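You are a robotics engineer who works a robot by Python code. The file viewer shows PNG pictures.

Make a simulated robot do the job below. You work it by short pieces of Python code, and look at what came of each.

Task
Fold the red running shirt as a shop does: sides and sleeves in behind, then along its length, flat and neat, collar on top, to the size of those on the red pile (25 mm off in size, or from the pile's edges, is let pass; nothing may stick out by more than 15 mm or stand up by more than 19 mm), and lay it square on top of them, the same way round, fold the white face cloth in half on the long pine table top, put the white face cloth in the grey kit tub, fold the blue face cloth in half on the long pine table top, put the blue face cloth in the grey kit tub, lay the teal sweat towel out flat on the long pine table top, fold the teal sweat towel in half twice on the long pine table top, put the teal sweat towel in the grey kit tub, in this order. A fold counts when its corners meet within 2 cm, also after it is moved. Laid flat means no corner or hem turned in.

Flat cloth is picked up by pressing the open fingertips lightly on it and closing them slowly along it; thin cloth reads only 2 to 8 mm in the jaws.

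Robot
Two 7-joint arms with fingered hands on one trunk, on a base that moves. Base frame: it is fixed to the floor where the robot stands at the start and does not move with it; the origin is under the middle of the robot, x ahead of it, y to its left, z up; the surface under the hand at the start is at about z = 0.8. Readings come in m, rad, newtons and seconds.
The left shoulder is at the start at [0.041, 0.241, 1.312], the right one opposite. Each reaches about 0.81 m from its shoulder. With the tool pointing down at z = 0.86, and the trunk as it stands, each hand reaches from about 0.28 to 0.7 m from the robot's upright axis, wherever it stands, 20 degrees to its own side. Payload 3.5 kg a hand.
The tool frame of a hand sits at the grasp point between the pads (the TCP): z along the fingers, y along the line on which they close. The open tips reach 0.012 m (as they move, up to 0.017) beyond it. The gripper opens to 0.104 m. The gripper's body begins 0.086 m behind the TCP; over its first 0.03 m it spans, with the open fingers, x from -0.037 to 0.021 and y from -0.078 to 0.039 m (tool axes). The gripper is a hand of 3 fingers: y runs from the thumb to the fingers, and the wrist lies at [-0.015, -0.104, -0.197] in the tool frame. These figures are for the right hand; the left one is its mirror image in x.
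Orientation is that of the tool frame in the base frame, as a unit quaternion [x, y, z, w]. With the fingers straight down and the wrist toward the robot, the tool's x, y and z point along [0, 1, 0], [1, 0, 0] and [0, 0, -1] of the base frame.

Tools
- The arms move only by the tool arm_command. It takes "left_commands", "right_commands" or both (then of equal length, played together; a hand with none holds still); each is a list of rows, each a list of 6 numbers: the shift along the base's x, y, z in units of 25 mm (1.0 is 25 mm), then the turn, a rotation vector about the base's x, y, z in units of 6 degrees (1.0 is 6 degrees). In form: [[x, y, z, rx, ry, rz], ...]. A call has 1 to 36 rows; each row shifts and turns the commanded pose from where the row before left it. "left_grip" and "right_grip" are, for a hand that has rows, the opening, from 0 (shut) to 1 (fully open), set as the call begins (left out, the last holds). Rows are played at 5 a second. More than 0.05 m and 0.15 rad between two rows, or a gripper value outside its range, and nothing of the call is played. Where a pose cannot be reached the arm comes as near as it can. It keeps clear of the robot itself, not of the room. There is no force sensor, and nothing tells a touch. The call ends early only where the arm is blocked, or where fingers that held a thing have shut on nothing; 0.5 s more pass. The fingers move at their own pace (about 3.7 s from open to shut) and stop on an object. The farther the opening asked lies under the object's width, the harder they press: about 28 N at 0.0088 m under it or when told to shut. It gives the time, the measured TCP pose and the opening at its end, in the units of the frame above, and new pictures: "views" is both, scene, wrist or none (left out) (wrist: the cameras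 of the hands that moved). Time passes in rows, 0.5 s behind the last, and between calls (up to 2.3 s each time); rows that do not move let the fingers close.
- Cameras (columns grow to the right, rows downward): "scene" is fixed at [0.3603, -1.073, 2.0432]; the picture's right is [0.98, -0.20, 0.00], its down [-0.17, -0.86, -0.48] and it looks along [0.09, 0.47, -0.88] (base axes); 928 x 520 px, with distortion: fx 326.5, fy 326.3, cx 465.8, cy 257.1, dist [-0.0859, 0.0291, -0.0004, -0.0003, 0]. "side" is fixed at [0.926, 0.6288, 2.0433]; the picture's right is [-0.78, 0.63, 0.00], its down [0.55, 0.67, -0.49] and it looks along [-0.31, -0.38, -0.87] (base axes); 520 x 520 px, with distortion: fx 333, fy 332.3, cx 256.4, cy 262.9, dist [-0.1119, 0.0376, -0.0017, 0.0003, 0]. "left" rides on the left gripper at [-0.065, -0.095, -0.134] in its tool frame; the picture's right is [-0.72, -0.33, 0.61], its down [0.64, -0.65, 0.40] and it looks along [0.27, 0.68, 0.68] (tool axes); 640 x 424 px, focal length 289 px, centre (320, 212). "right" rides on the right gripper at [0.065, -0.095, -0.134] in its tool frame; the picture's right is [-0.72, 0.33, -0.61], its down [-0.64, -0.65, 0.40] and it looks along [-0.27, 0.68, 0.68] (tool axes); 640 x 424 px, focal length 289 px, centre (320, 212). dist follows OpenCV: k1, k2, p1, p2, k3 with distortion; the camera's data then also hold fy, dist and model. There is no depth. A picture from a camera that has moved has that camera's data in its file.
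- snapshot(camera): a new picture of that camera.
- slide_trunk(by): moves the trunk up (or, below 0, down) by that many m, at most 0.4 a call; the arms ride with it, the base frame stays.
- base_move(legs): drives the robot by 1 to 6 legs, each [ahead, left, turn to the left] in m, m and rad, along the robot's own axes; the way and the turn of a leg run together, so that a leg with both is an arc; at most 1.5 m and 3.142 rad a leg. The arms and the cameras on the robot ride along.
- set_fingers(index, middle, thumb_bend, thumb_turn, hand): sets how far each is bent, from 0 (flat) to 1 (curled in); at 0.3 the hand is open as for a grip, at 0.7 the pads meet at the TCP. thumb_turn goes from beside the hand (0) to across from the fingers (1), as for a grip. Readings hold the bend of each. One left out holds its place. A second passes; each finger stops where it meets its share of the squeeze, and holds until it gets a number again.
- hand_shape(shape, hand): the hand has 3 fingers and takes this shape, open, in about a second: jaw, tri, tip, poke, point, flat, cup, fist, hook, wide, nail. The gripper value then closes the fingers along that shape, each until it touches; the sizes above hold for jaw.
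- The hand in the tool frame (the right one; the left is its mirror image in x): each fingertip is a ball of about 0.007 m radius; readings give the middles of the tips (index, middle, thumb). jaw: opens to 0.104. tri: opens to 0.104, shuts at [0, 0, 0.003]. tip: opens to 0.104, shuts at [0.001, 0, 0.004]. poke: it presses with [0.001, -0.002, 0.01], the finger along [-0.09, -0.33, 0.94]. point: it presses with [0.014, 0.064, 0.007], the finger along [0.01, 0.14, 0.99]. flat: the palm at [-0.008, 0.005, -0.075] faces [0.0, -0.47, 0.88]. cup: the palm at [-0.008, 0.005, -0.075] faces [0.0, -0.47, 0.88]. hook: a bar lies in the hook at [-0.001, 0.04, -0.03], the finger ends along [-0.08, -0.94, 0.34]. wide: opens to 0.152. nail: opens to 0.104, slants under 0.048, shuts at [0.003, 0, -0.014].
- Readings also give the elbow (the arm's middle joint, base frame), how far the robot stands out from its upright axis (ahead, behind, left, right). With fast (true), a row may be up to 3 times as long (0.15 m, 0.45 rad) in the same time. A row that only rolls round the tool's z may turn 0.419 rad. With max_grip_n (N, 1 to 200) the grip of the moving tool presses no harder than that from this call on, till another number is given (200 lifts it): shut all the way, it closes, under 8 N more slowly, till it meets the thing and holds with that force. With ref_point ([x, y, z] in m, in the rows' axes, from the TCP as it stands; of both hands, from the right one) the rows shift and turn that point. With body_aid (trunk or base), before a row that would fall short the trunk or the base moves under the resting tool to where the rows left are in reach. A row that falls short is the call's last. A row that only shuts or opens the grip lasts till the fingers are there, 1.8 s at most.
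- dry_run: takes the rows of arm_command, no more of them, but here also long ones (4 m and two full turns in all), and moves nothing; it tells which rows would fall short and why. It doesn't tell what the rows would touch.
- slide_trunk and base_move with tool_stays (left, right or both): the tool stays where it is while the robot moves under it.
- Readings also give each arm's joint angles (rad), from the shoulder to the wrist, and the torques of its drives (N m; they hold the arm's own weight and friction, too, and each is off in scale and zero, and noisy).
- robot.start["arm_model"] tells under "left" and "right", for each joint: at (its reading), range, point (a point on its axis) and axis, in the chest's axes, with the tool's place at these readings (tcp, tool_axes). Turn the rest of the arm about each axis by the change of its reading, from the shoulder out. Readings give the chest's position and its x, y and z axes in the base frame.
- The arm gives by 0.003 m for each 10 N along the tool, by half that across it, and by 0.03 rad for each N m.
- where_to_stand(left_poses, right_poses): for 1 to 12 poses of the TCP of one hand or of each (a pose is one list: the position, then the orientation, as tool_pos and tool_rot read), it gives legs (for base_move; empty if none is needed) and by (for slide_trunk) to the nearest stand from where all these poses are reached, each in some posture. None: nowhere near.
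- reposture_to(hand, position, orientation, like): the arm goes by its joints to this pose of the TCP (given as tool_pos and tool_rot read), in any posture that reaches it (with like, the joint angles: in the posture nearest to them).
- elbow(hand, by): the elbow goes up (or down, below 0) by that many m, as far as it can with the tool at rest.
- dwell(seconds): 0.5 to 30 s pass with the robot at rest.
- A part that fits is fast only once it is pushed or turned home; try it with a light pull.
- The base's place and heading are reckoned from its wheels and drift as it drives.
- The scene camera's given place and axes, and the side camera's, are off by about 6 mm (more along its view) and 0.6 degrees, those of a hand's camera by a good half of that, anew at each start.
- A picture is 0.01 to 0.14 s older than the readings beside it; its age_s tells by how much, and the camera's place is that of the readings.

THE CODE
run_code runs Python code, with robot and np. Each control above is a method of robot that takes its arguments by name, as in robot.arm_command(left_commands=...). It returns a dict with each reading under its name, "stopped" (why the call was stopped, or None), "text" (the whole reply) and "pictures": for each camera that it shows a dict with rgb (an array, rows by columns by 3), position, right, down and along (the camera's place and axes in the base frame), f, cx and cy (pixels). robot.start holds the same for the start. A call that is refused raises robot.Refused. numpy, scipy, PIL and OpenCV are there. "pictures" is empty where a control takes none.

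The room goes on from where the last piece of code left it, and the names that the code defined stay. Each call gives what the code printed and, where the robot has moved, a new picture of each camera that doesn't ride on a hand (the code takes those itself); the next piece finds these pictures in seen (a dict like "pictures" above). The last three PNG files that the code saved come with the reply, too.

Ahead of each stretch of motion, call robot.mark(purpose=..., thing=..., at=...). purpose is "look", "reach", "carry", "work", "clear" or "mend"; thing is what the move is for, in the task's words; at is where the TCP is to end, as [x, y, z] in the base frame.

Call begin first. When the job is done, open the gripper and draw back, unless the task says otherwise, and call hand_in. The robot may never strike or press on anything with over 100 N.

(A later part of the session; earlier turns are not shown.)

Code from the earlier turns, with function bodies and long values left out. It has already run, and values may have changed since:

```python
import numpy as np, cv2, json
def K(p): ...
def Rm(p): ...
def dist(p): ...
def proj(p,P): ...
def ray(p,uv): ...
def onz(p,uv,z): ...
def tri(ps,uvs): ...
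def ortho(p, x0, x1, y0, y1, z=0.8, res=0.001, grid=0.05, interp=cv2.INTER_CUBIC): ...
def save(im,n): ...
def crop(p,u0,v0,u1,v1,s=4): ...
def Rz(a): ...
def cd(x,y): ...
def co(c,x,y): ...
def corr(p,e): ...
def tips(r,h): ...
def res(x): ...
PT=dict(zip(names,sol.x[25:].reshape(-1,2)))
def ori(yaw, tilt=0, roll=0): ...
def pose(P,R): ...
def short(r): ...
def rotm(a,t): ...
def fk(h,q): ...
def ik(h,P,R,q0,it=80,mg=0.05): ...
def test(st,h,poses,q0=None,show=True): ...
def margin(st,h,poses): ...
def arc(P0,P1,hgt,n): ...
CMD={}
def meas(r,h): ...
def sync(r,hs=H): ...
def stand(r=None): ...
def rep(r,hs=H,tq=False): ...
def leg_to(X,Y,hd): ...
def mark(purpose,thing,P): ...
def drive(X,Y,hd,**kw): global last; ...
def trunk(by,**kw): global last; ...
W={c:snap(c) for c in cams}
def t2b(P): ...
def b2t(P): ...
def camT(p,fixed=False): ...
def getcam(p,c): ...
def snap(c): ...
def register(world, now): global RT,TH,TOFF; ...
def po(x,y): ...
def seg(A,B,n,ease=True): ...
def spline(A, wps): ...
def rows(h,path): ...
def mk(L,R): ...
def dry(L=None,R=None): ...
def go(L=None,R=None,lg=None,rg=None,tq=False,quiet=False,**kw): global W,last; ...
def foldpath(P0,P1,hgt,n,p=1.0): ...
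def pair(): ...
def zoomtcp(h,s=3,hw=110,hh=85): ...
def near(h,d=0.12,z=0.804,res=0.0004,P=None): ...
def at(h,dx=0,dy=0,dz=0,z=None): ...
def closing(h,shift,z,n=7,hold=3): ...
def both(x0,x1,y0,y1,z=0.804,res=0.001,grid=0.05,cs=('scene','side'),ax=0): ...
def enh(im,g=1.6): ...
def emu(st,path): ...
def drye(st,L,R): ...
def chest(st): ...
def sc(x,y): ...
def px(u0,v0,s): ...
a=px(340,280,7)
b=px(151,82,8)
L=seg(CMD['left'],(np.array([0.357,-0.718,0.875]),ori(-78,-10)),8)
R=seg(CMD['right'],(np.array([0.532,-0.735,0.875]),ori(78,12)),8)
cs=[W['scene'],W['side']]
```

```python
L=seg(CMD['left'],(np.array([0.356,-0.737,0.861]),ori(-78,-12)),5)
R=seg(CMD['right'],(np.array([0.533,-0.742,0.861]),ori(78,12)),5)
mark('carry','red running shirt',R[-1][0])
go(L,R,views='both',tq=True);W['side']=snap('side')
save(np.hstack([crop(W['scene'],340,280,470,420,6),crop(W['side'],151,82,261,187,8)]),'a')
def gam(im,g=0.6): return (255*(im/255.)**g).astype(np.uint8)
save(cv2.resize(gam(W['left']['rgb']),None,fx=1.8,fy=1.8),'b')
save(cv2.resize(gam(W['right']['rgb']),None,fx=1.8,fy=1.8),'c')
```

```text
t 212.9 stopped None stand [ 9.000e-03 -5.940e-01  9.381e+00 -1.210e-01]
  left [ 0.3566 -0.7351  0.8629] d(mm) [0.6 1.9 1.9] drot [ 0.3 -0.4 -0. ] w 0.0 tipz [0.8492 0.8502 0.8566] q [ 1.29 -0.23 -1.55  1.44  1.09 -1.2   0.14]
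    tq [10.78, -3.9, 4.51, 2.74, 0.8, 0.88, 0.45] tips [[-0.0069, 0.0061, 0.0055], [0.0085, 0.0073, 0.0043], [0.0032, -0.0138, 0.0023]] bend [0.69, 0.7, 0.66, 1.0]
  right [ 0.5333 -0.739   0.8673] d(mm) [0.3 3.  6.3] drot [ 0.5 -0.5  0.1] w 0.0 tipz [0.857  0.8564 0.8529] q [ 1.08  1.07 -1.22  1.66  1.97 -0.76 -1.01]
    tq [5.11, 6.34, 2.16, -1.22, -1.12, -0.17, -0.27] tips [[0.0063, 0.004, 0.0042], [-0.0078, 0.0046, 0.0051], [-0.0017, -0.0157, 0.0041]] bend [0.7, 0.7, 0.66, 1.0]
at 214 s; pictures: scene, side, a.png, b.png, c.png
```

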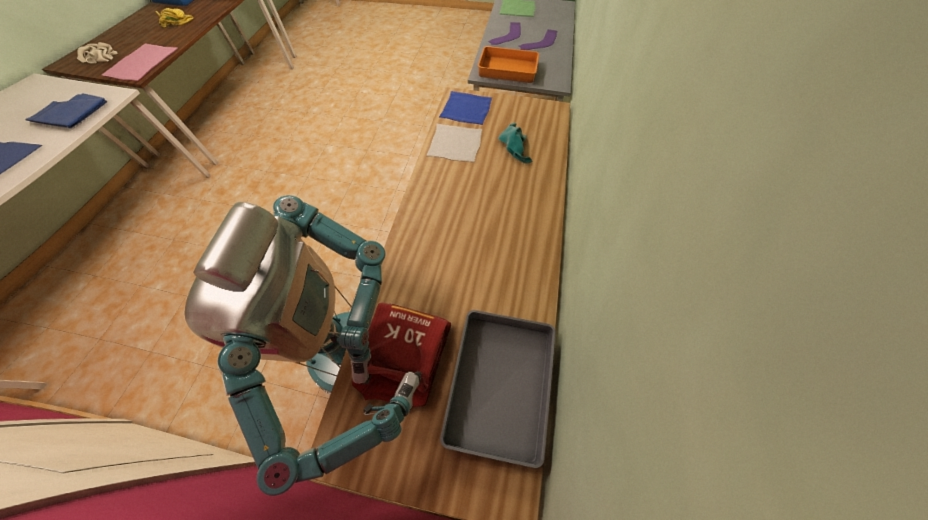

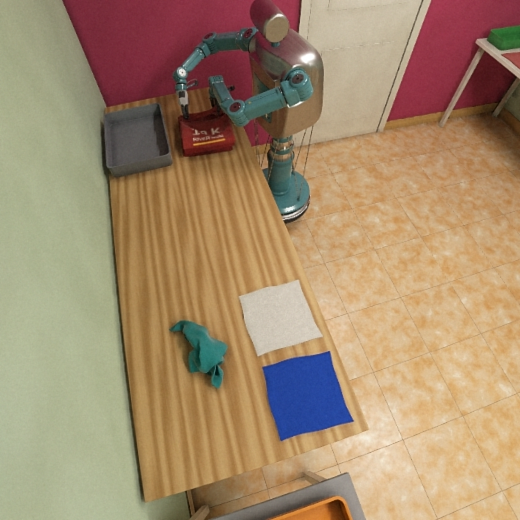

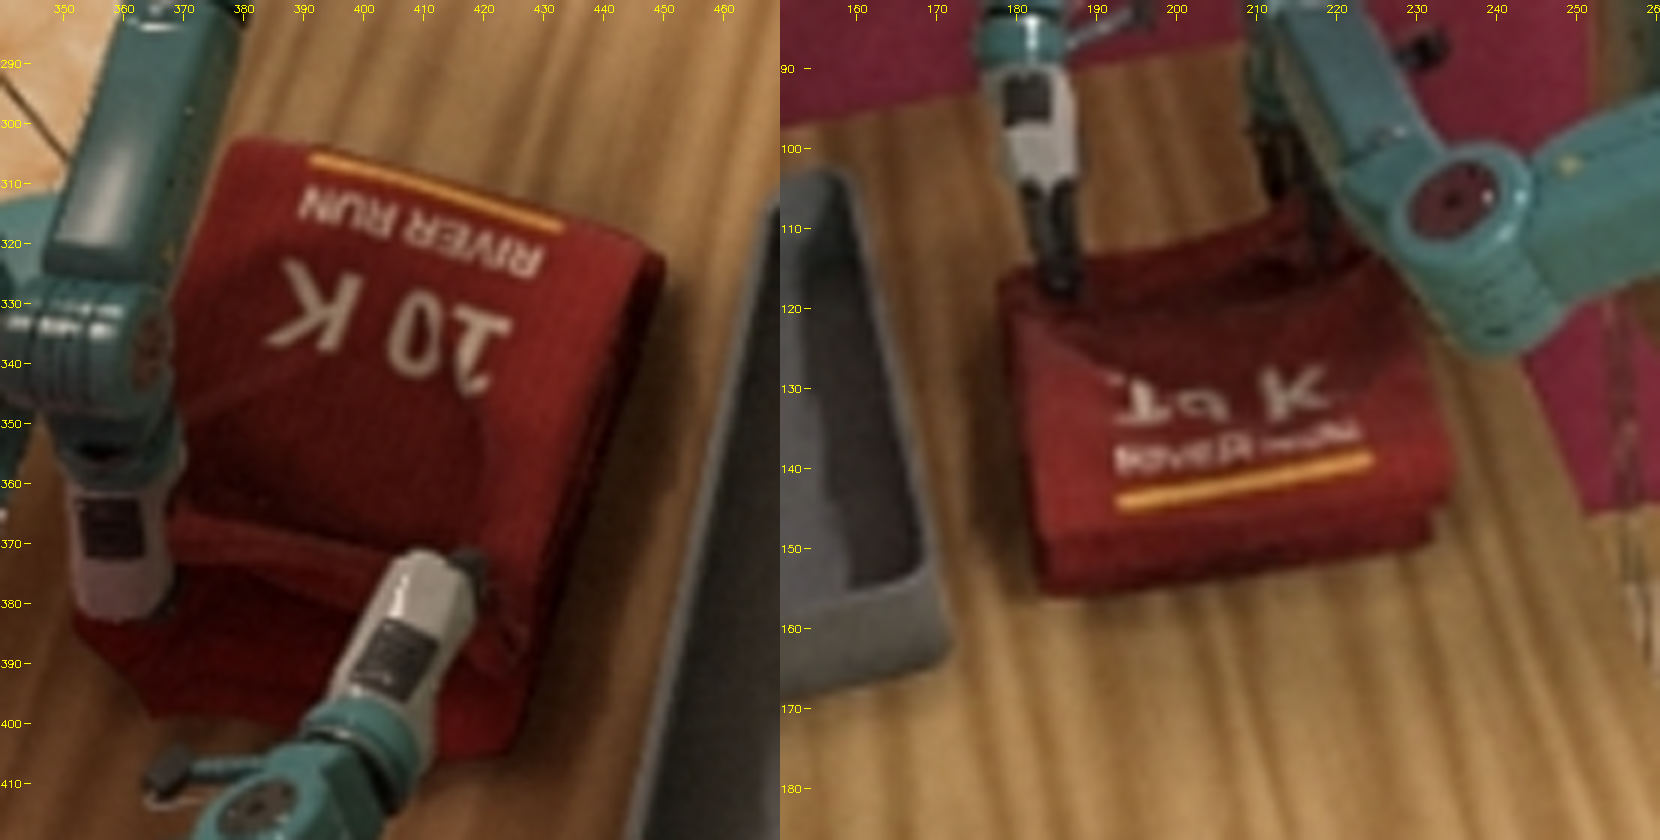

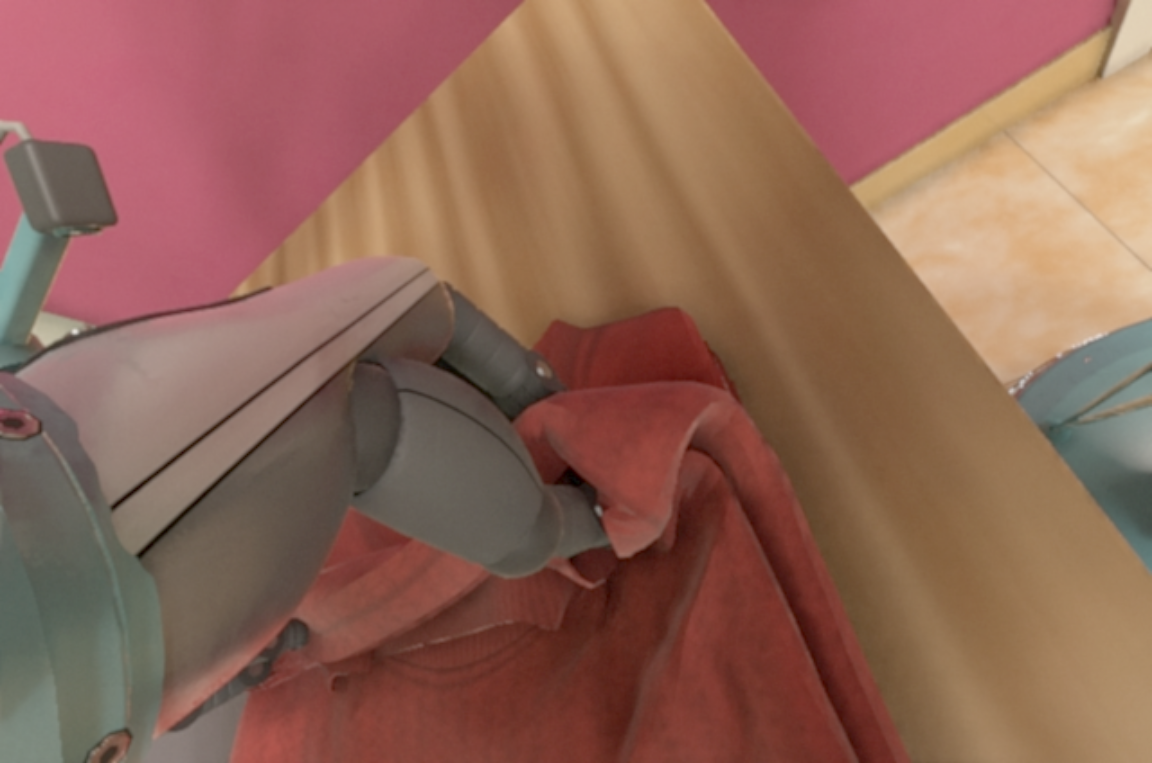

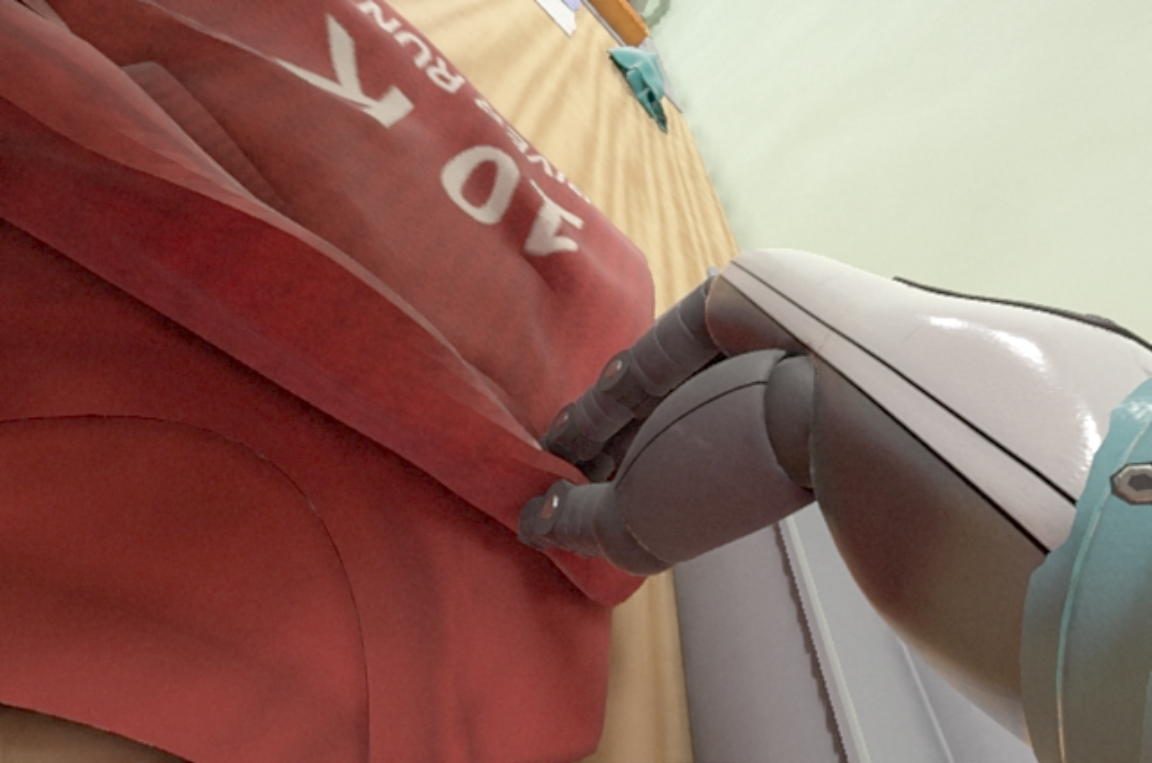

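```python
L=spline(CMD['left'],[(np.array([0.357,-0.750,0.8635]),ori(-78,-4),3),(np.array([0.358,-0.805,0.8645]),ori(-80,2),7)])
R=seg(CMD['right'],at('right',z=0.8648),2);R=R+[R[-1]]*(len(L)-len(R))
L2=seg(L[-1],(np.array([0.357,-0.855,0.862]),ori(-80,2)),6)
r=dry(L+L2,R+[R[-1]]*6)
if 'fall short' not in r['text']:
    mark('work','red running shirt',L[-1][0])
    go(L,R,lg=0.5,views='both');W['side']=snap('side')
    def look3():
        save(np.hstack([crop(W['scene'],340,280,470,420,6),crop(W['side'],151,82,261,187,8)]),'a')
        save(cv2.resize(gam(W['left']['rgb']),None,fx=1.8,fy=1.8),'b')
        save(cv2.resize(gam(W['right']['rgb']),None,fx=1.8,fy=1.8),'c')
    look3()
```

```text
left hand would fall short: row 14, 15, 16 (row 14: joint 2 at its end (1 is at the shoulder); short by 0.005 m and 0.0 rad; no clear posture reaches the last pose from here; it does with the base -0.071 m ahead and -0.071 to the left; it does with the tool turned by [-0.227, -0.14, 0.0] rad about the base axes; with body_aid the robot looks for a place from which the rows are in reach)
left fingertips at the last pose, as now bent (base frame): [[-0.012, -0.932, 0.858], [0.003, -0.937, 0.859], [0.002, -0.915, 0.859]]
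right fingertips at the last pose, as now bent (base frame): [[0.199, -0.881, 0.862], [0.212, -0.888, 0.861], [0.194, -0.901, 0.857]]
at 214 s; pictures: scene, side
```

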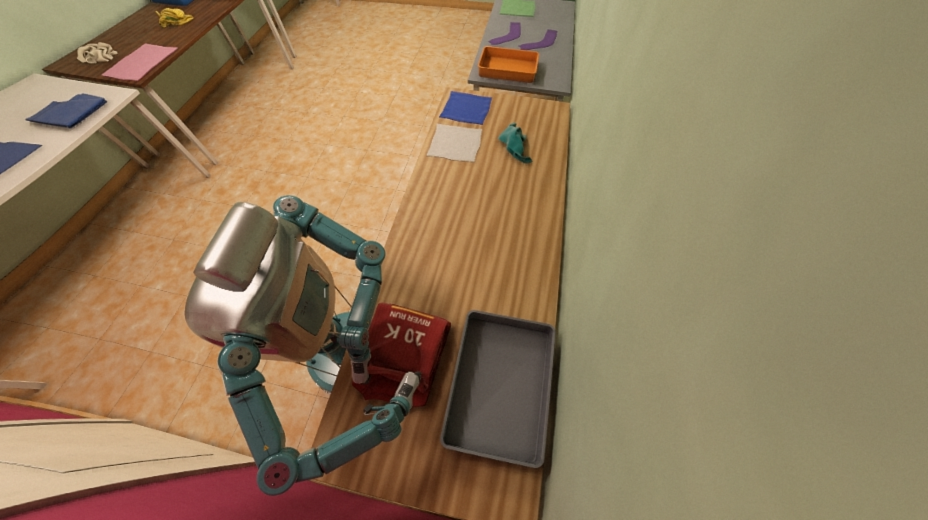

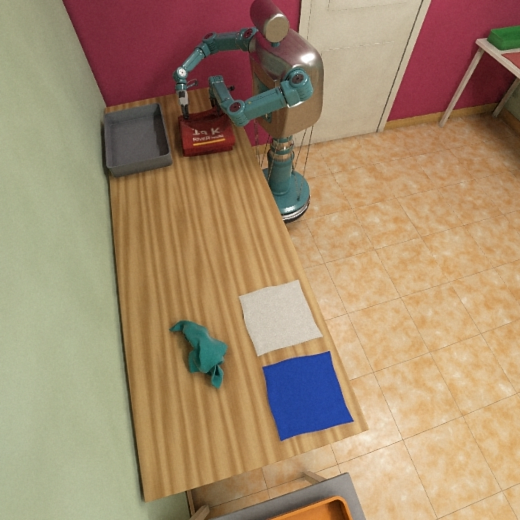

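```python
def look3():
    save(np.hstack([crop(W['scene'],340,280,470,420,6),crop(W['side'],151,82,261,187,8)]),'a')
    save(cv2.resize(gam(W['left']['rgb']),None,fx=1.8,fy=1.8),'b')
    save(cv2.resize(gam(W['right']['rgb']),None,fx=1.8,fy=1.8),'c')
L=spline(CMD['left'],[(np.array([0.357,-0.750,0.8638]),ori(-78,-3),3),(np.array([0.358,-0.805,0.869]),ori(-78,10),7)])
R=seg(CMD['right'],at('right',z=0.8648),2);R=R+[R[-1]]*(len(L)-len(R))
L2=seg(L[-1],(np.array([0.357,-0.855,0.868]),ori(-78,12)),6)
r=dry(L+L2,R+[R[-1]]*6)
if 'fall short' not in r['text']:
    mark('work','red running shirt',L[-1][0])
    go(L,R,lg=0.5,views='both');W['side']=snap('side')
    look3()
```

```text
every row is in reach
left fingertips at the last pose, as now bent (base frame): [[-0.012, -0.933, 0.865], [0.004, -0.937, 0.866], [0.001, -0.915, 0.863]]
right fingertips at the last pose, as now bent (base frame): [[0.199, -0.881, 0.862], [0.212, -0.888, 0.861], [0.194, -0.901, 0.857]]
t 216.8 stopped None stand [ 9.000e-03 -5.940e-01  9.381e+00 -1.210e-01]
  left [ 0.3571 -0.8056  0.8699] d(mm) [-0.9 -0.6  0.9] drot [ 0.  -0.2 -0.1] w 0.0517 tipz [0.8644 0.8647 0.8546] q [ 1.14 -0.21 -1.52  1.47  0.89 -0.86  0.14]
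  right [ 0.5339 -0.7401  0.8686] d(mm) [0.9 1.9 3.8] drot [ 0.5 -0.3 -0. ] w 0.0 tipz [0.8583 0.8577 0.8542] q [ 1.08  1.07 -1.22  1.66  1.97 -0.77 -1.  ]
at 218 s; pictures: scene, side, a.png, b.png, c.png
```

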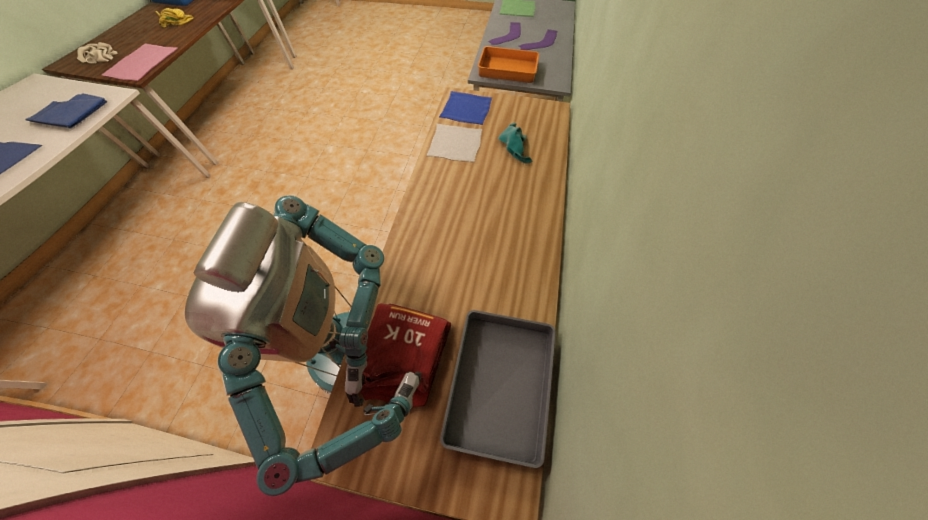

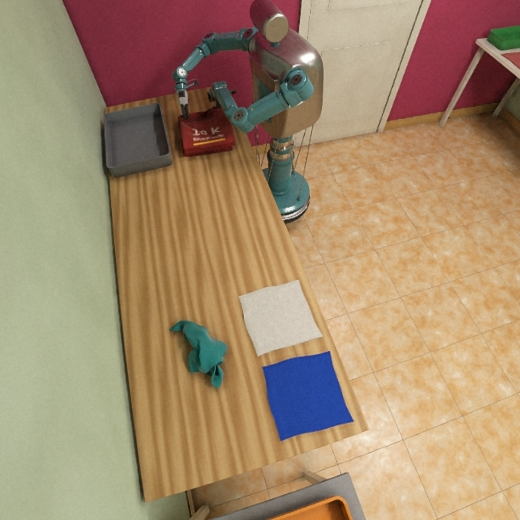

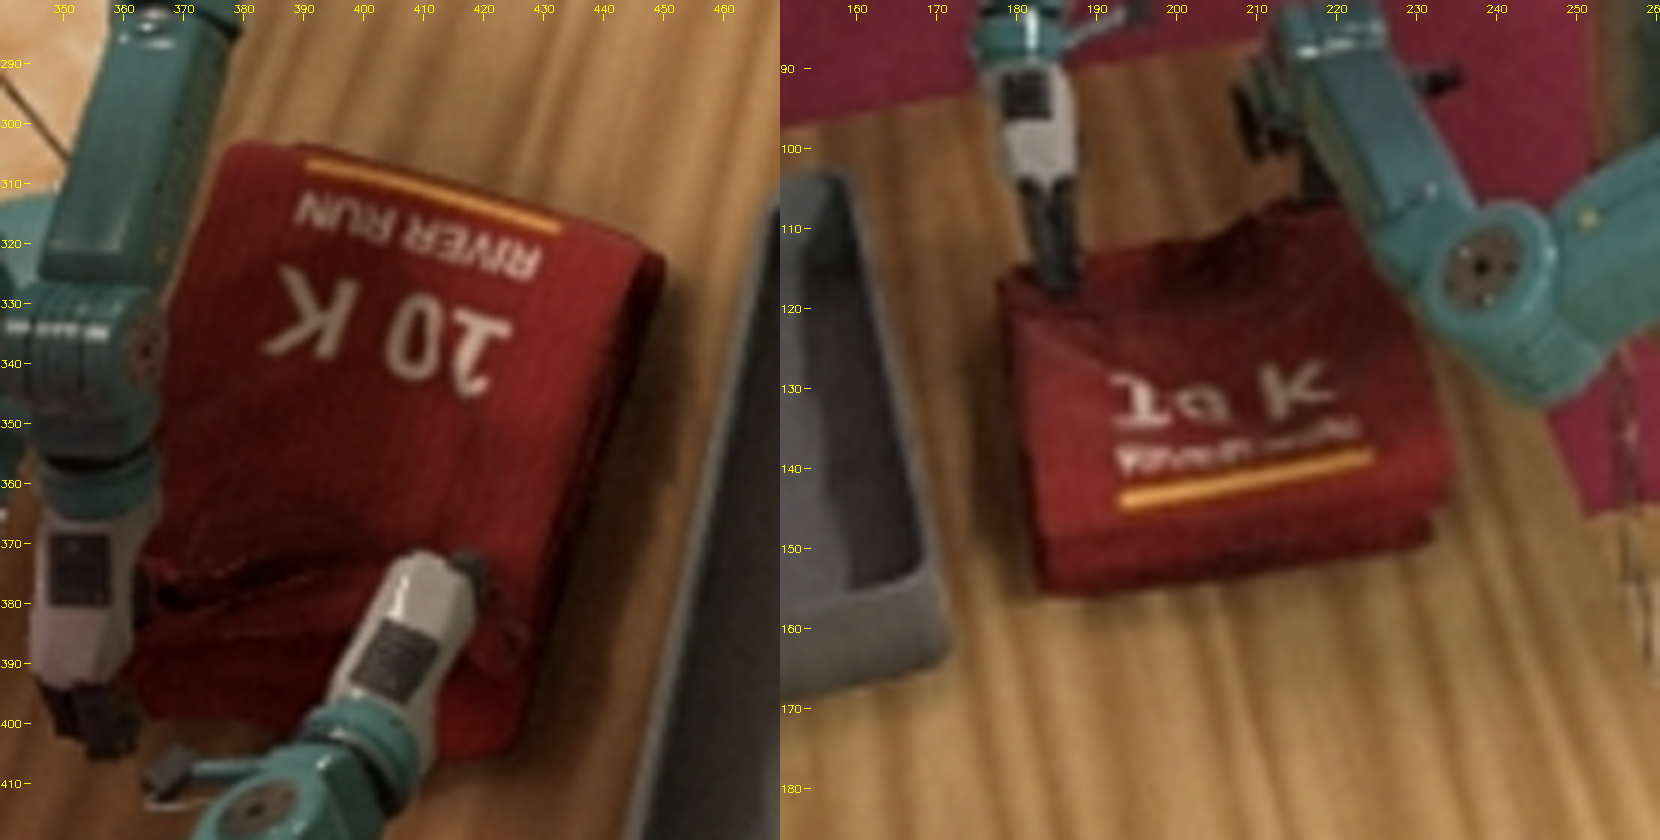

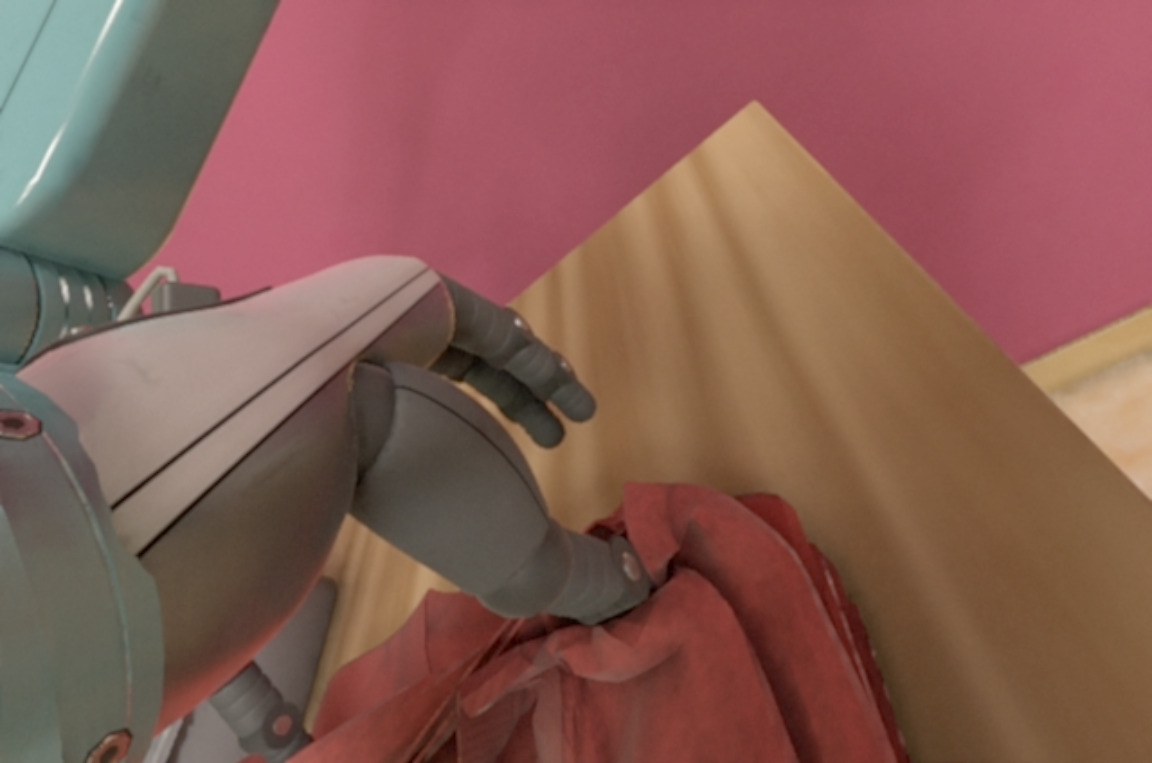

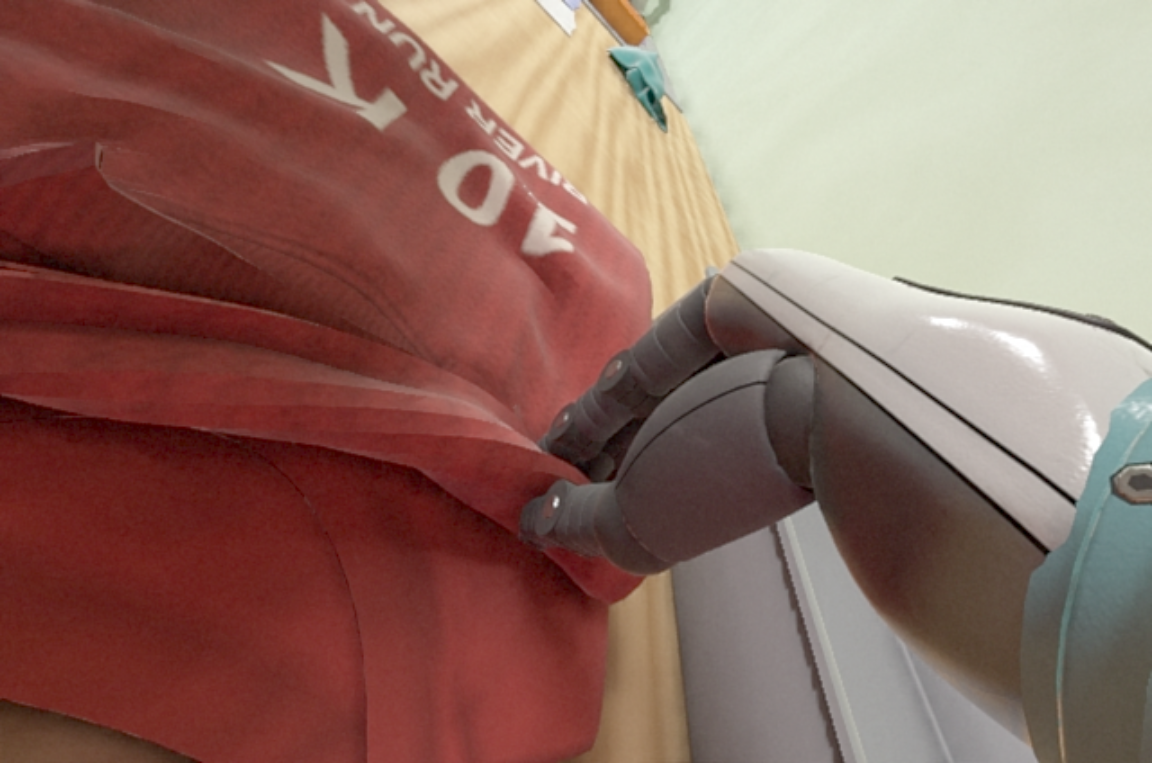

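```python
L=spline(CMD['left'],[(np.array([0.357,-0.852,0.871]),ori(-78,12),6),(np.array([0.358,-0.85,0.91]),ori(-78,12),3)])
r=dry(L,None)
if 'fall short' not in r['text']:
    mark('work','red running shirt',L[-1][0])
    go(L,None,views='both');W['side']=snap('side');W['right']=snap('right')
    look3()
```

```text
every row is in reach
left fingertips at the last pose, as now bent (base frame): [[-0.013, -0.955, 0.913], [0.004, -0.958, 0.913], [0.004, -0.891, 0.9]]
t 220.8 stopped None stand [ 9.000e-03 -5.940e-01  9.381e+00 -1.210e-01]
  left [ 0.3569 -0.8499  0.9104] d(mm) [-1.1  0.1  0.4] drot [ 0.1 -0.1 -0.2] w 0.052 tipz [0.906  0.9064 0.8934] q [ 1.25 -0.34 -1.53  1.37  0.95 -0.83  0.2 ]
at 223 s; pictures: scene, side, a.png, b.png, c.png
```

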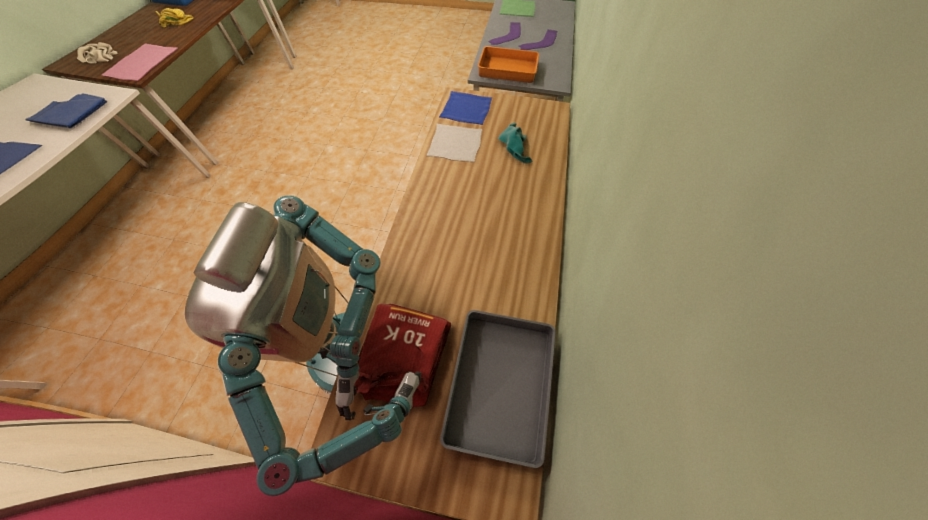

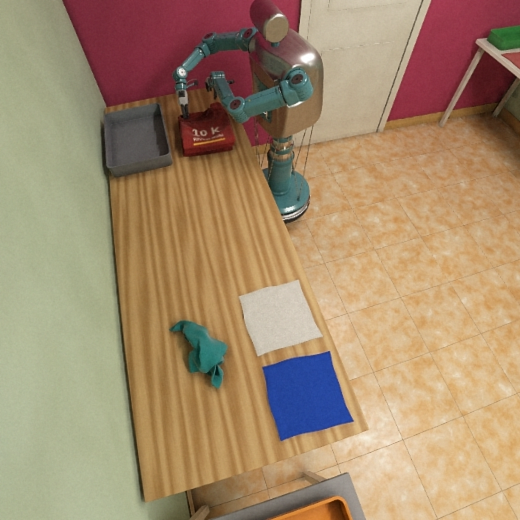

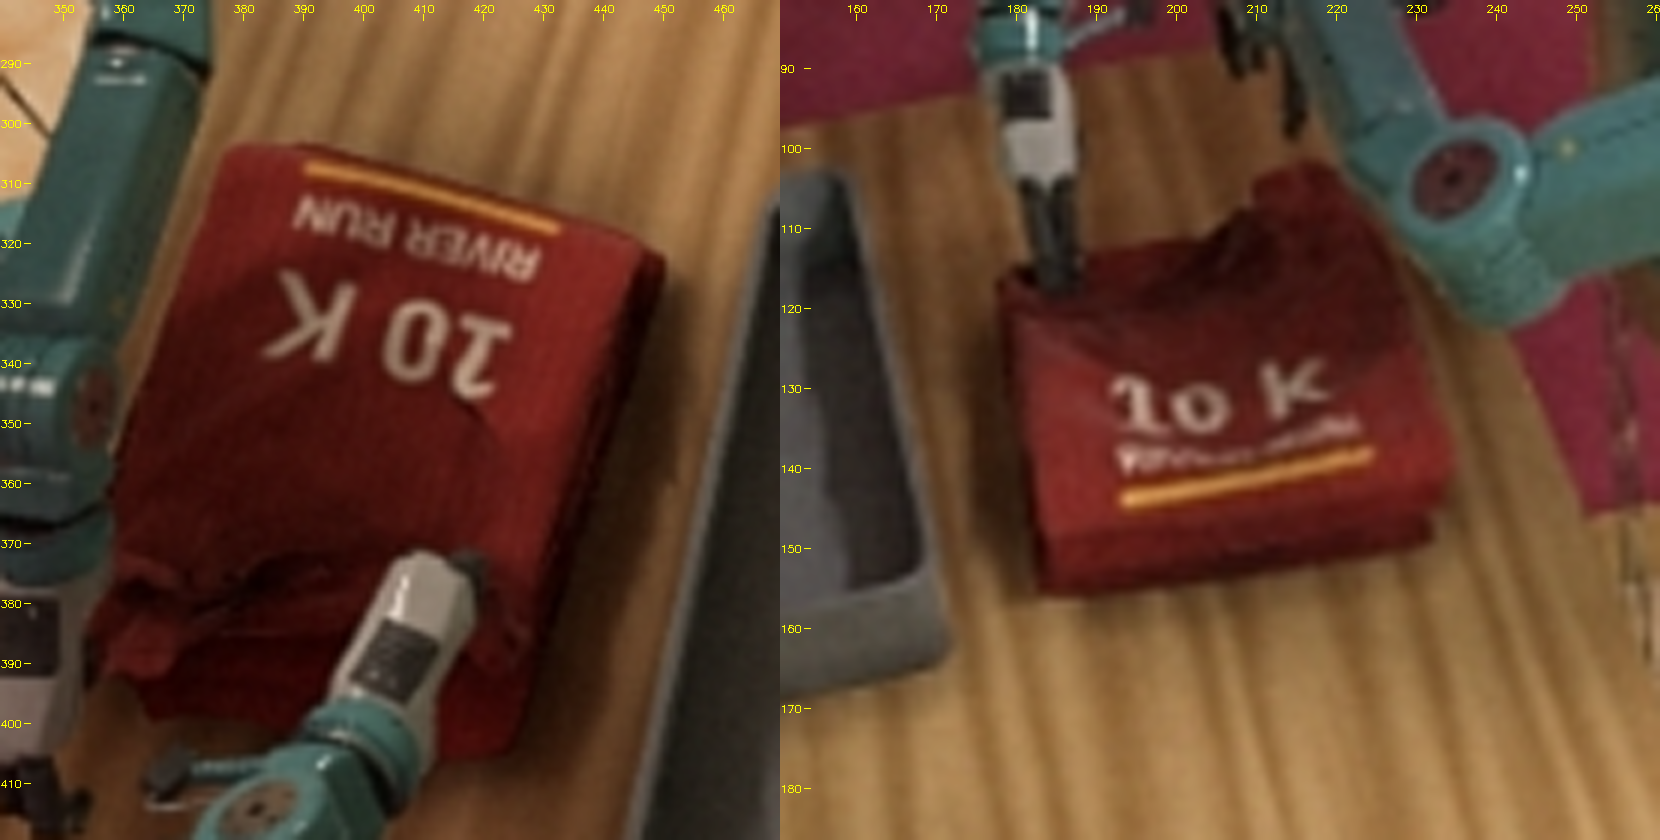

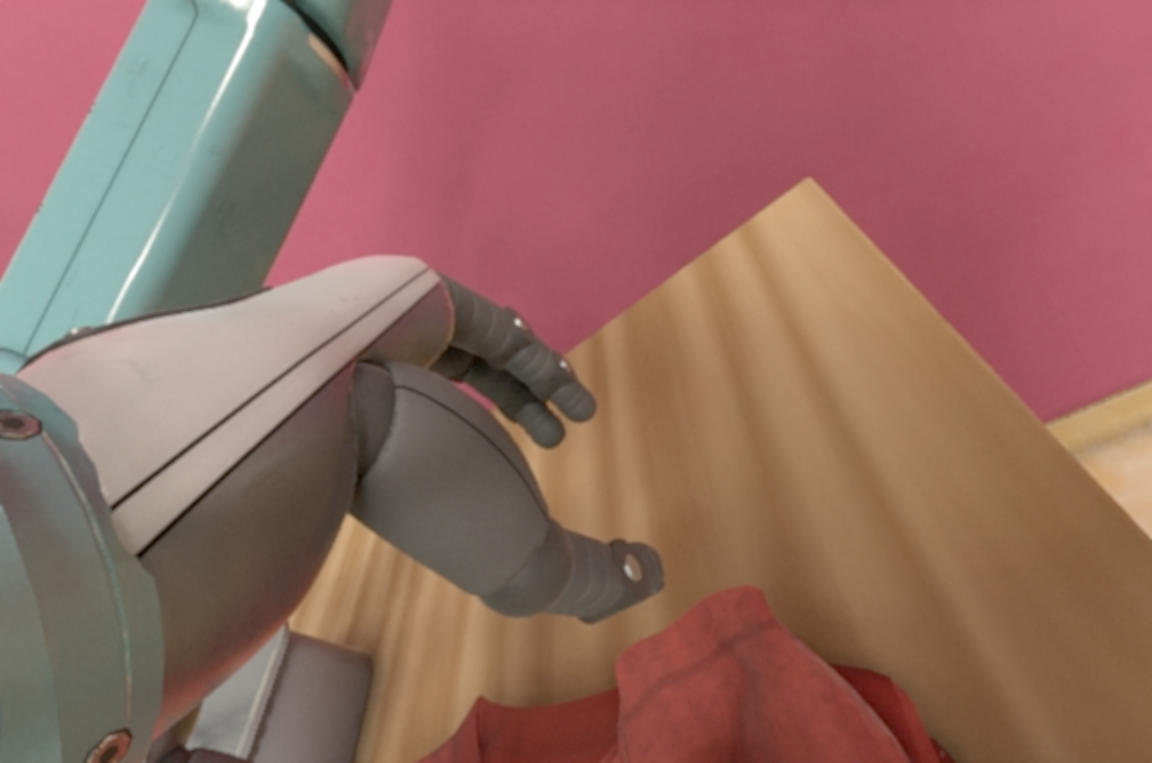

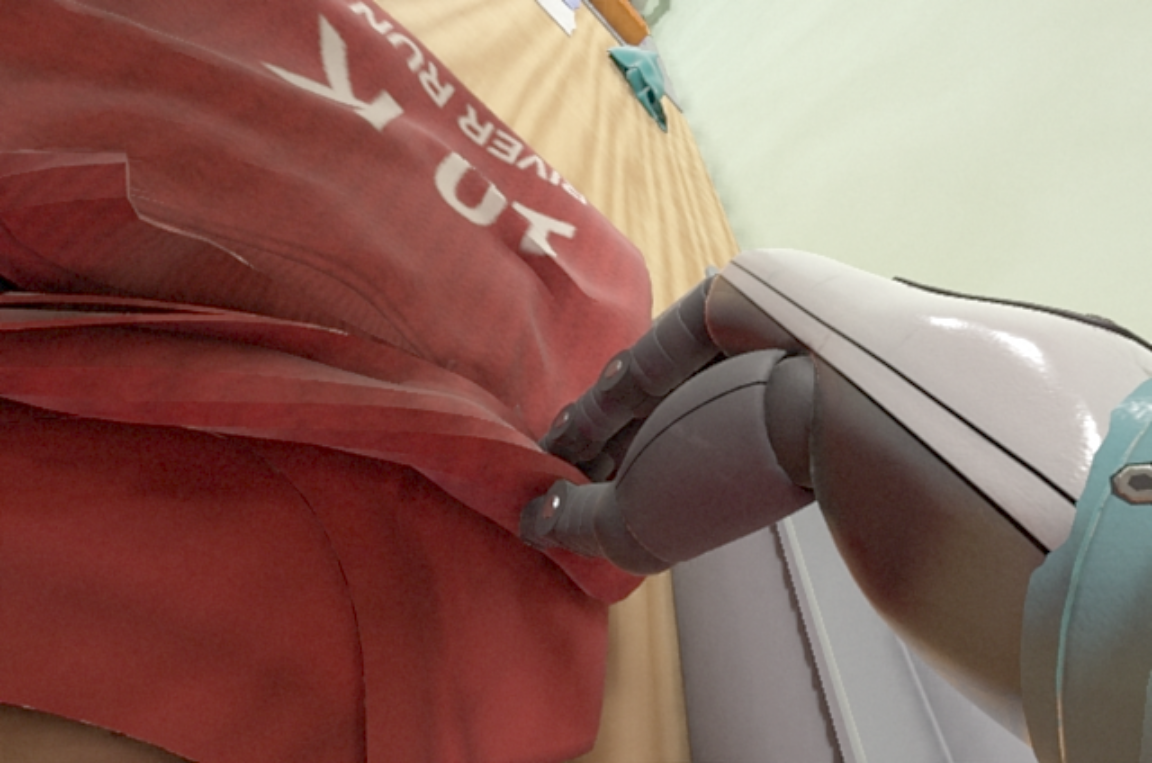

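```python
L=spline(CMD['left'],[(np.array([0.365,-0.78,0.955]),ori(-72,8),4),(np.array([0.465,-0.575,0.935]),ori(-45,0),8)])
r=dry(L+seg(L[-1],(np.array([0.465,-0.575,0.86]),ori(-45,0)),4),None)
if 'fall short' not in r['text']:
    mark('reach','red running shirt',L[-1][0])
    go(L,None,lg=1.0,views='both');W['side']=snap('side');W['right']=snap('right')
    look3()
```

```text
every row is in reach
left fingertips at the last pose, as now bent (base frame): [[0.208, -0.741, 0.856], [0.224, -0.735, 0.856], [0.188, -0.677, 0.857]]
t 225.7 stopped None stand [ 9.000e-03 -5.940e-01  9.381e+00 -1.210e-01]
  left [ 0.4644 -0.5753  0.9352] d(mm) [-0.6 -0.3  0.2] drot [-0.2  0.1  0. ] w 0.1027 tipz [0.9236 0.9245 0.9258] q [ 1.46  0.33 -1.48  1.84  0.99 -1.09  0.61]
at 226 s; pictures: scene, side, a.png, b.png, c.png
```

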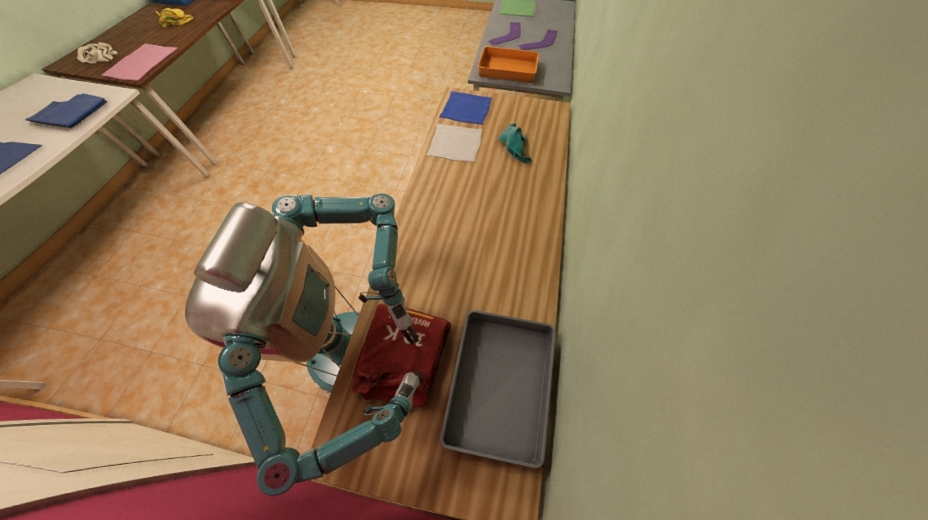

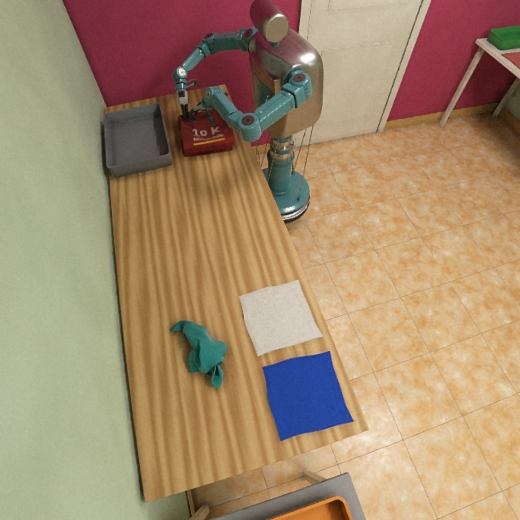

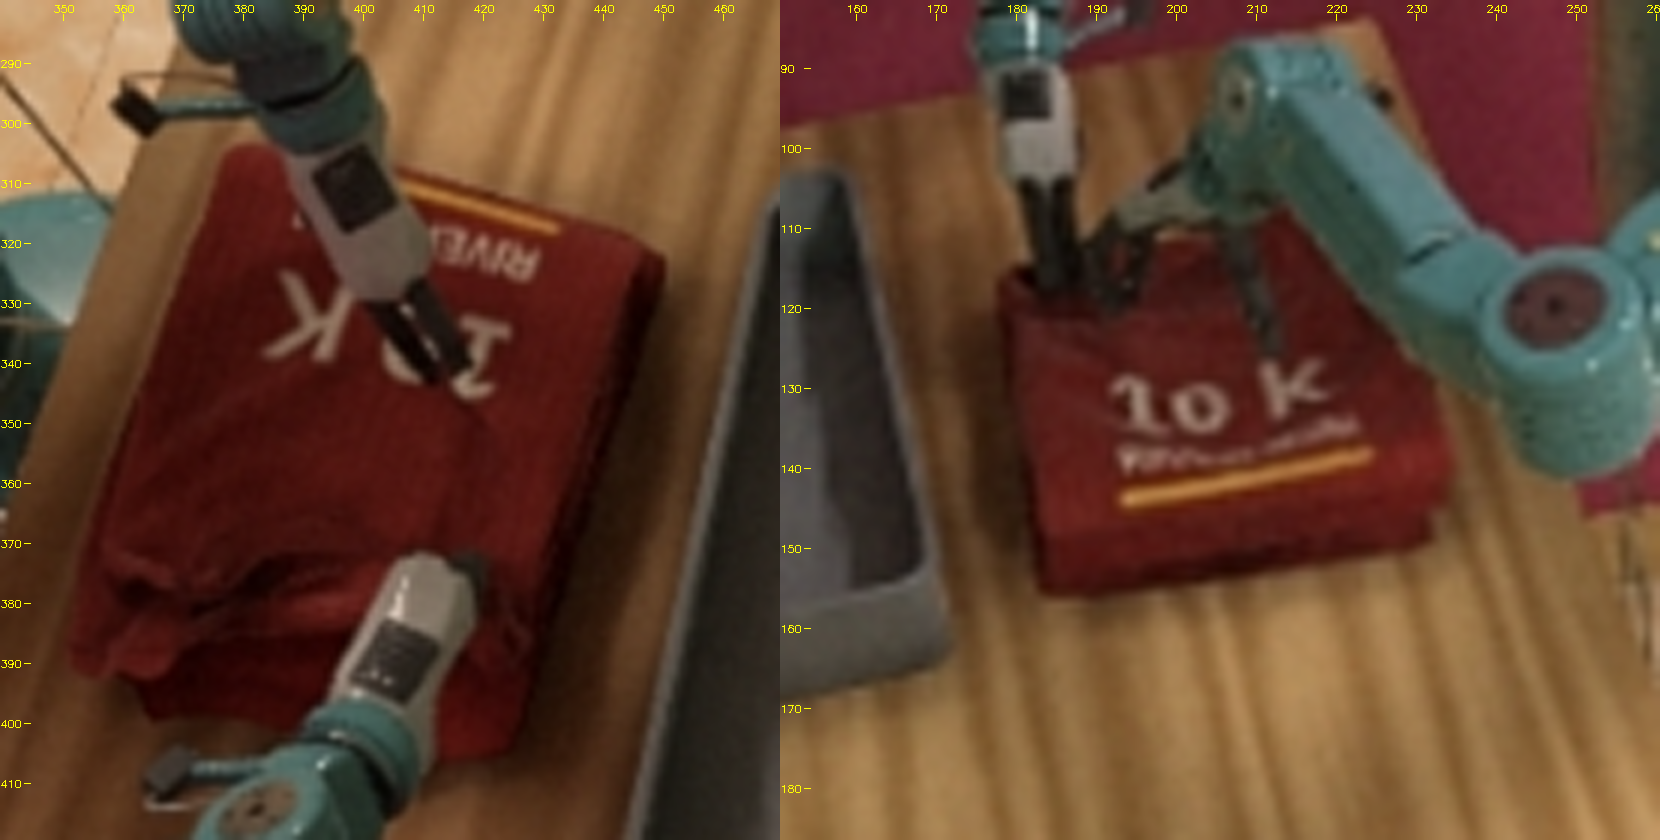

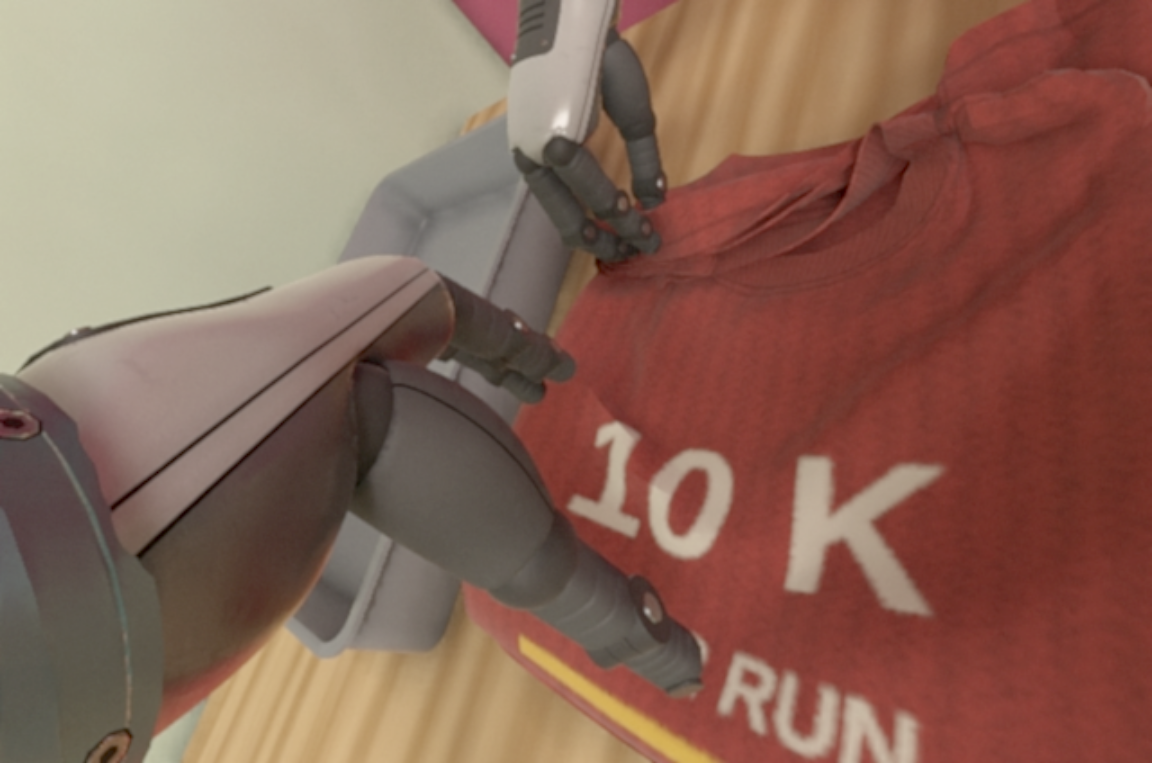

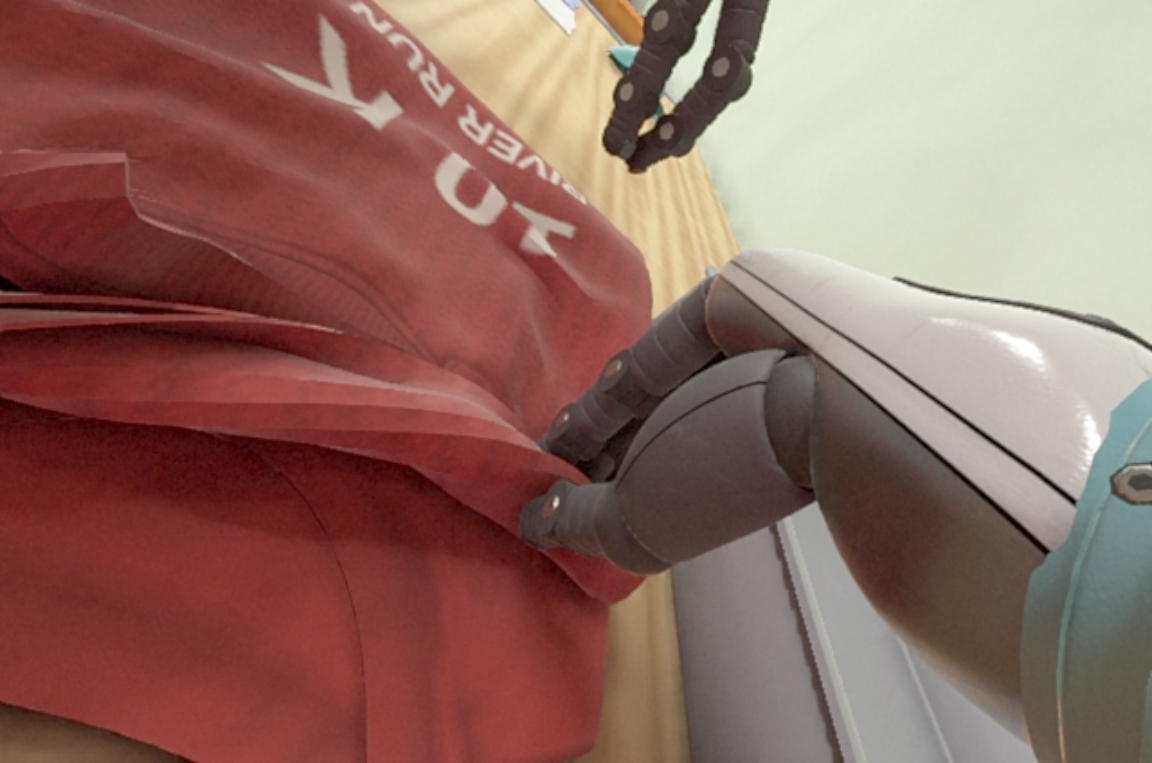

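```python
w=px(0,0,1.8);s_=px(340,280,6);d_=lambda x,y:(151+(x-780)/8-.5,82+y/8-.5)
def T(**k):
    cs=[W[c] for c in k];f={'left':w,'right':w,'scene':s_,'side':d_}
    X,e=tri(cs,[f[c](*v) for c,v in k.items()]);return np.round(X,3),e
print('K top right',T(left=(944,466),right=(262,65),scene=(262,357)))
print('K bot right',T(left=(934,615),right=(322,17),scene=(280,270)))
print('K stem top',T(left=(797,457),right=(382,129)))
print('K stem bot',T(left=(785,589),right=(405,108)))
print('1 top',T(left=(635,425),right=(555,256),scene=(470,398)))
print('1 base far',T(left=(570,510),right=(574,228),scene=(511,322)))
print('N end',T(left=(917,718),right=(357,3)))
print('collar kink',T(left=(874,124),right=(126,154)))
print('near collar',T(left=(1140,76),scene=(105,545)))
print('hem corner',T(left=(952,42),scene=(168,665)))
save(ortho(W['left'],0.27,0.63,-0.86,-0.44,z=0.86,res=0.0004,grid=0.02),'a')
save(gam(crop(W['scene'],345,360,440,415,12)),'b')
```

```text
K top right (array([ 0.378, -0.613,  0.857]), [0.0022, 0.0012, 0.0024])
K bot right (array([ 0.376, -0.562,  0.868]), [0.0031, 0.0015, 0.0035])
K stem top (array([ 0.424, -0.611,  0.866]), [0.0002, 0.0002])
K stem bot (array([ 0.424, -0.561,  0.859]), [0.0004, 0.0004])
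1 top (array([ 0.511, -0.615,  0.87 ]), [0.008, 0.0057, 0.0041])
1 base far (array([ 0.526, -0.566,  0.872]), [0.0037, 0.0017, 0.0046])
N end (array([ 0.379, -0.535,  0.873]), [0.0019, 0.0019])
collar kink (array([ 0.404, -0.747,  0.895]), [0.0006, 0.0006])
near collar (array([ 0.331, -0.741,  0.887]), [0.001, 0.001])
hem corner (array([ 0.385, -0.796,  0.88 ]), [0.0022, 0.0022])
at 226 s; pictures: a.png, b.png
```

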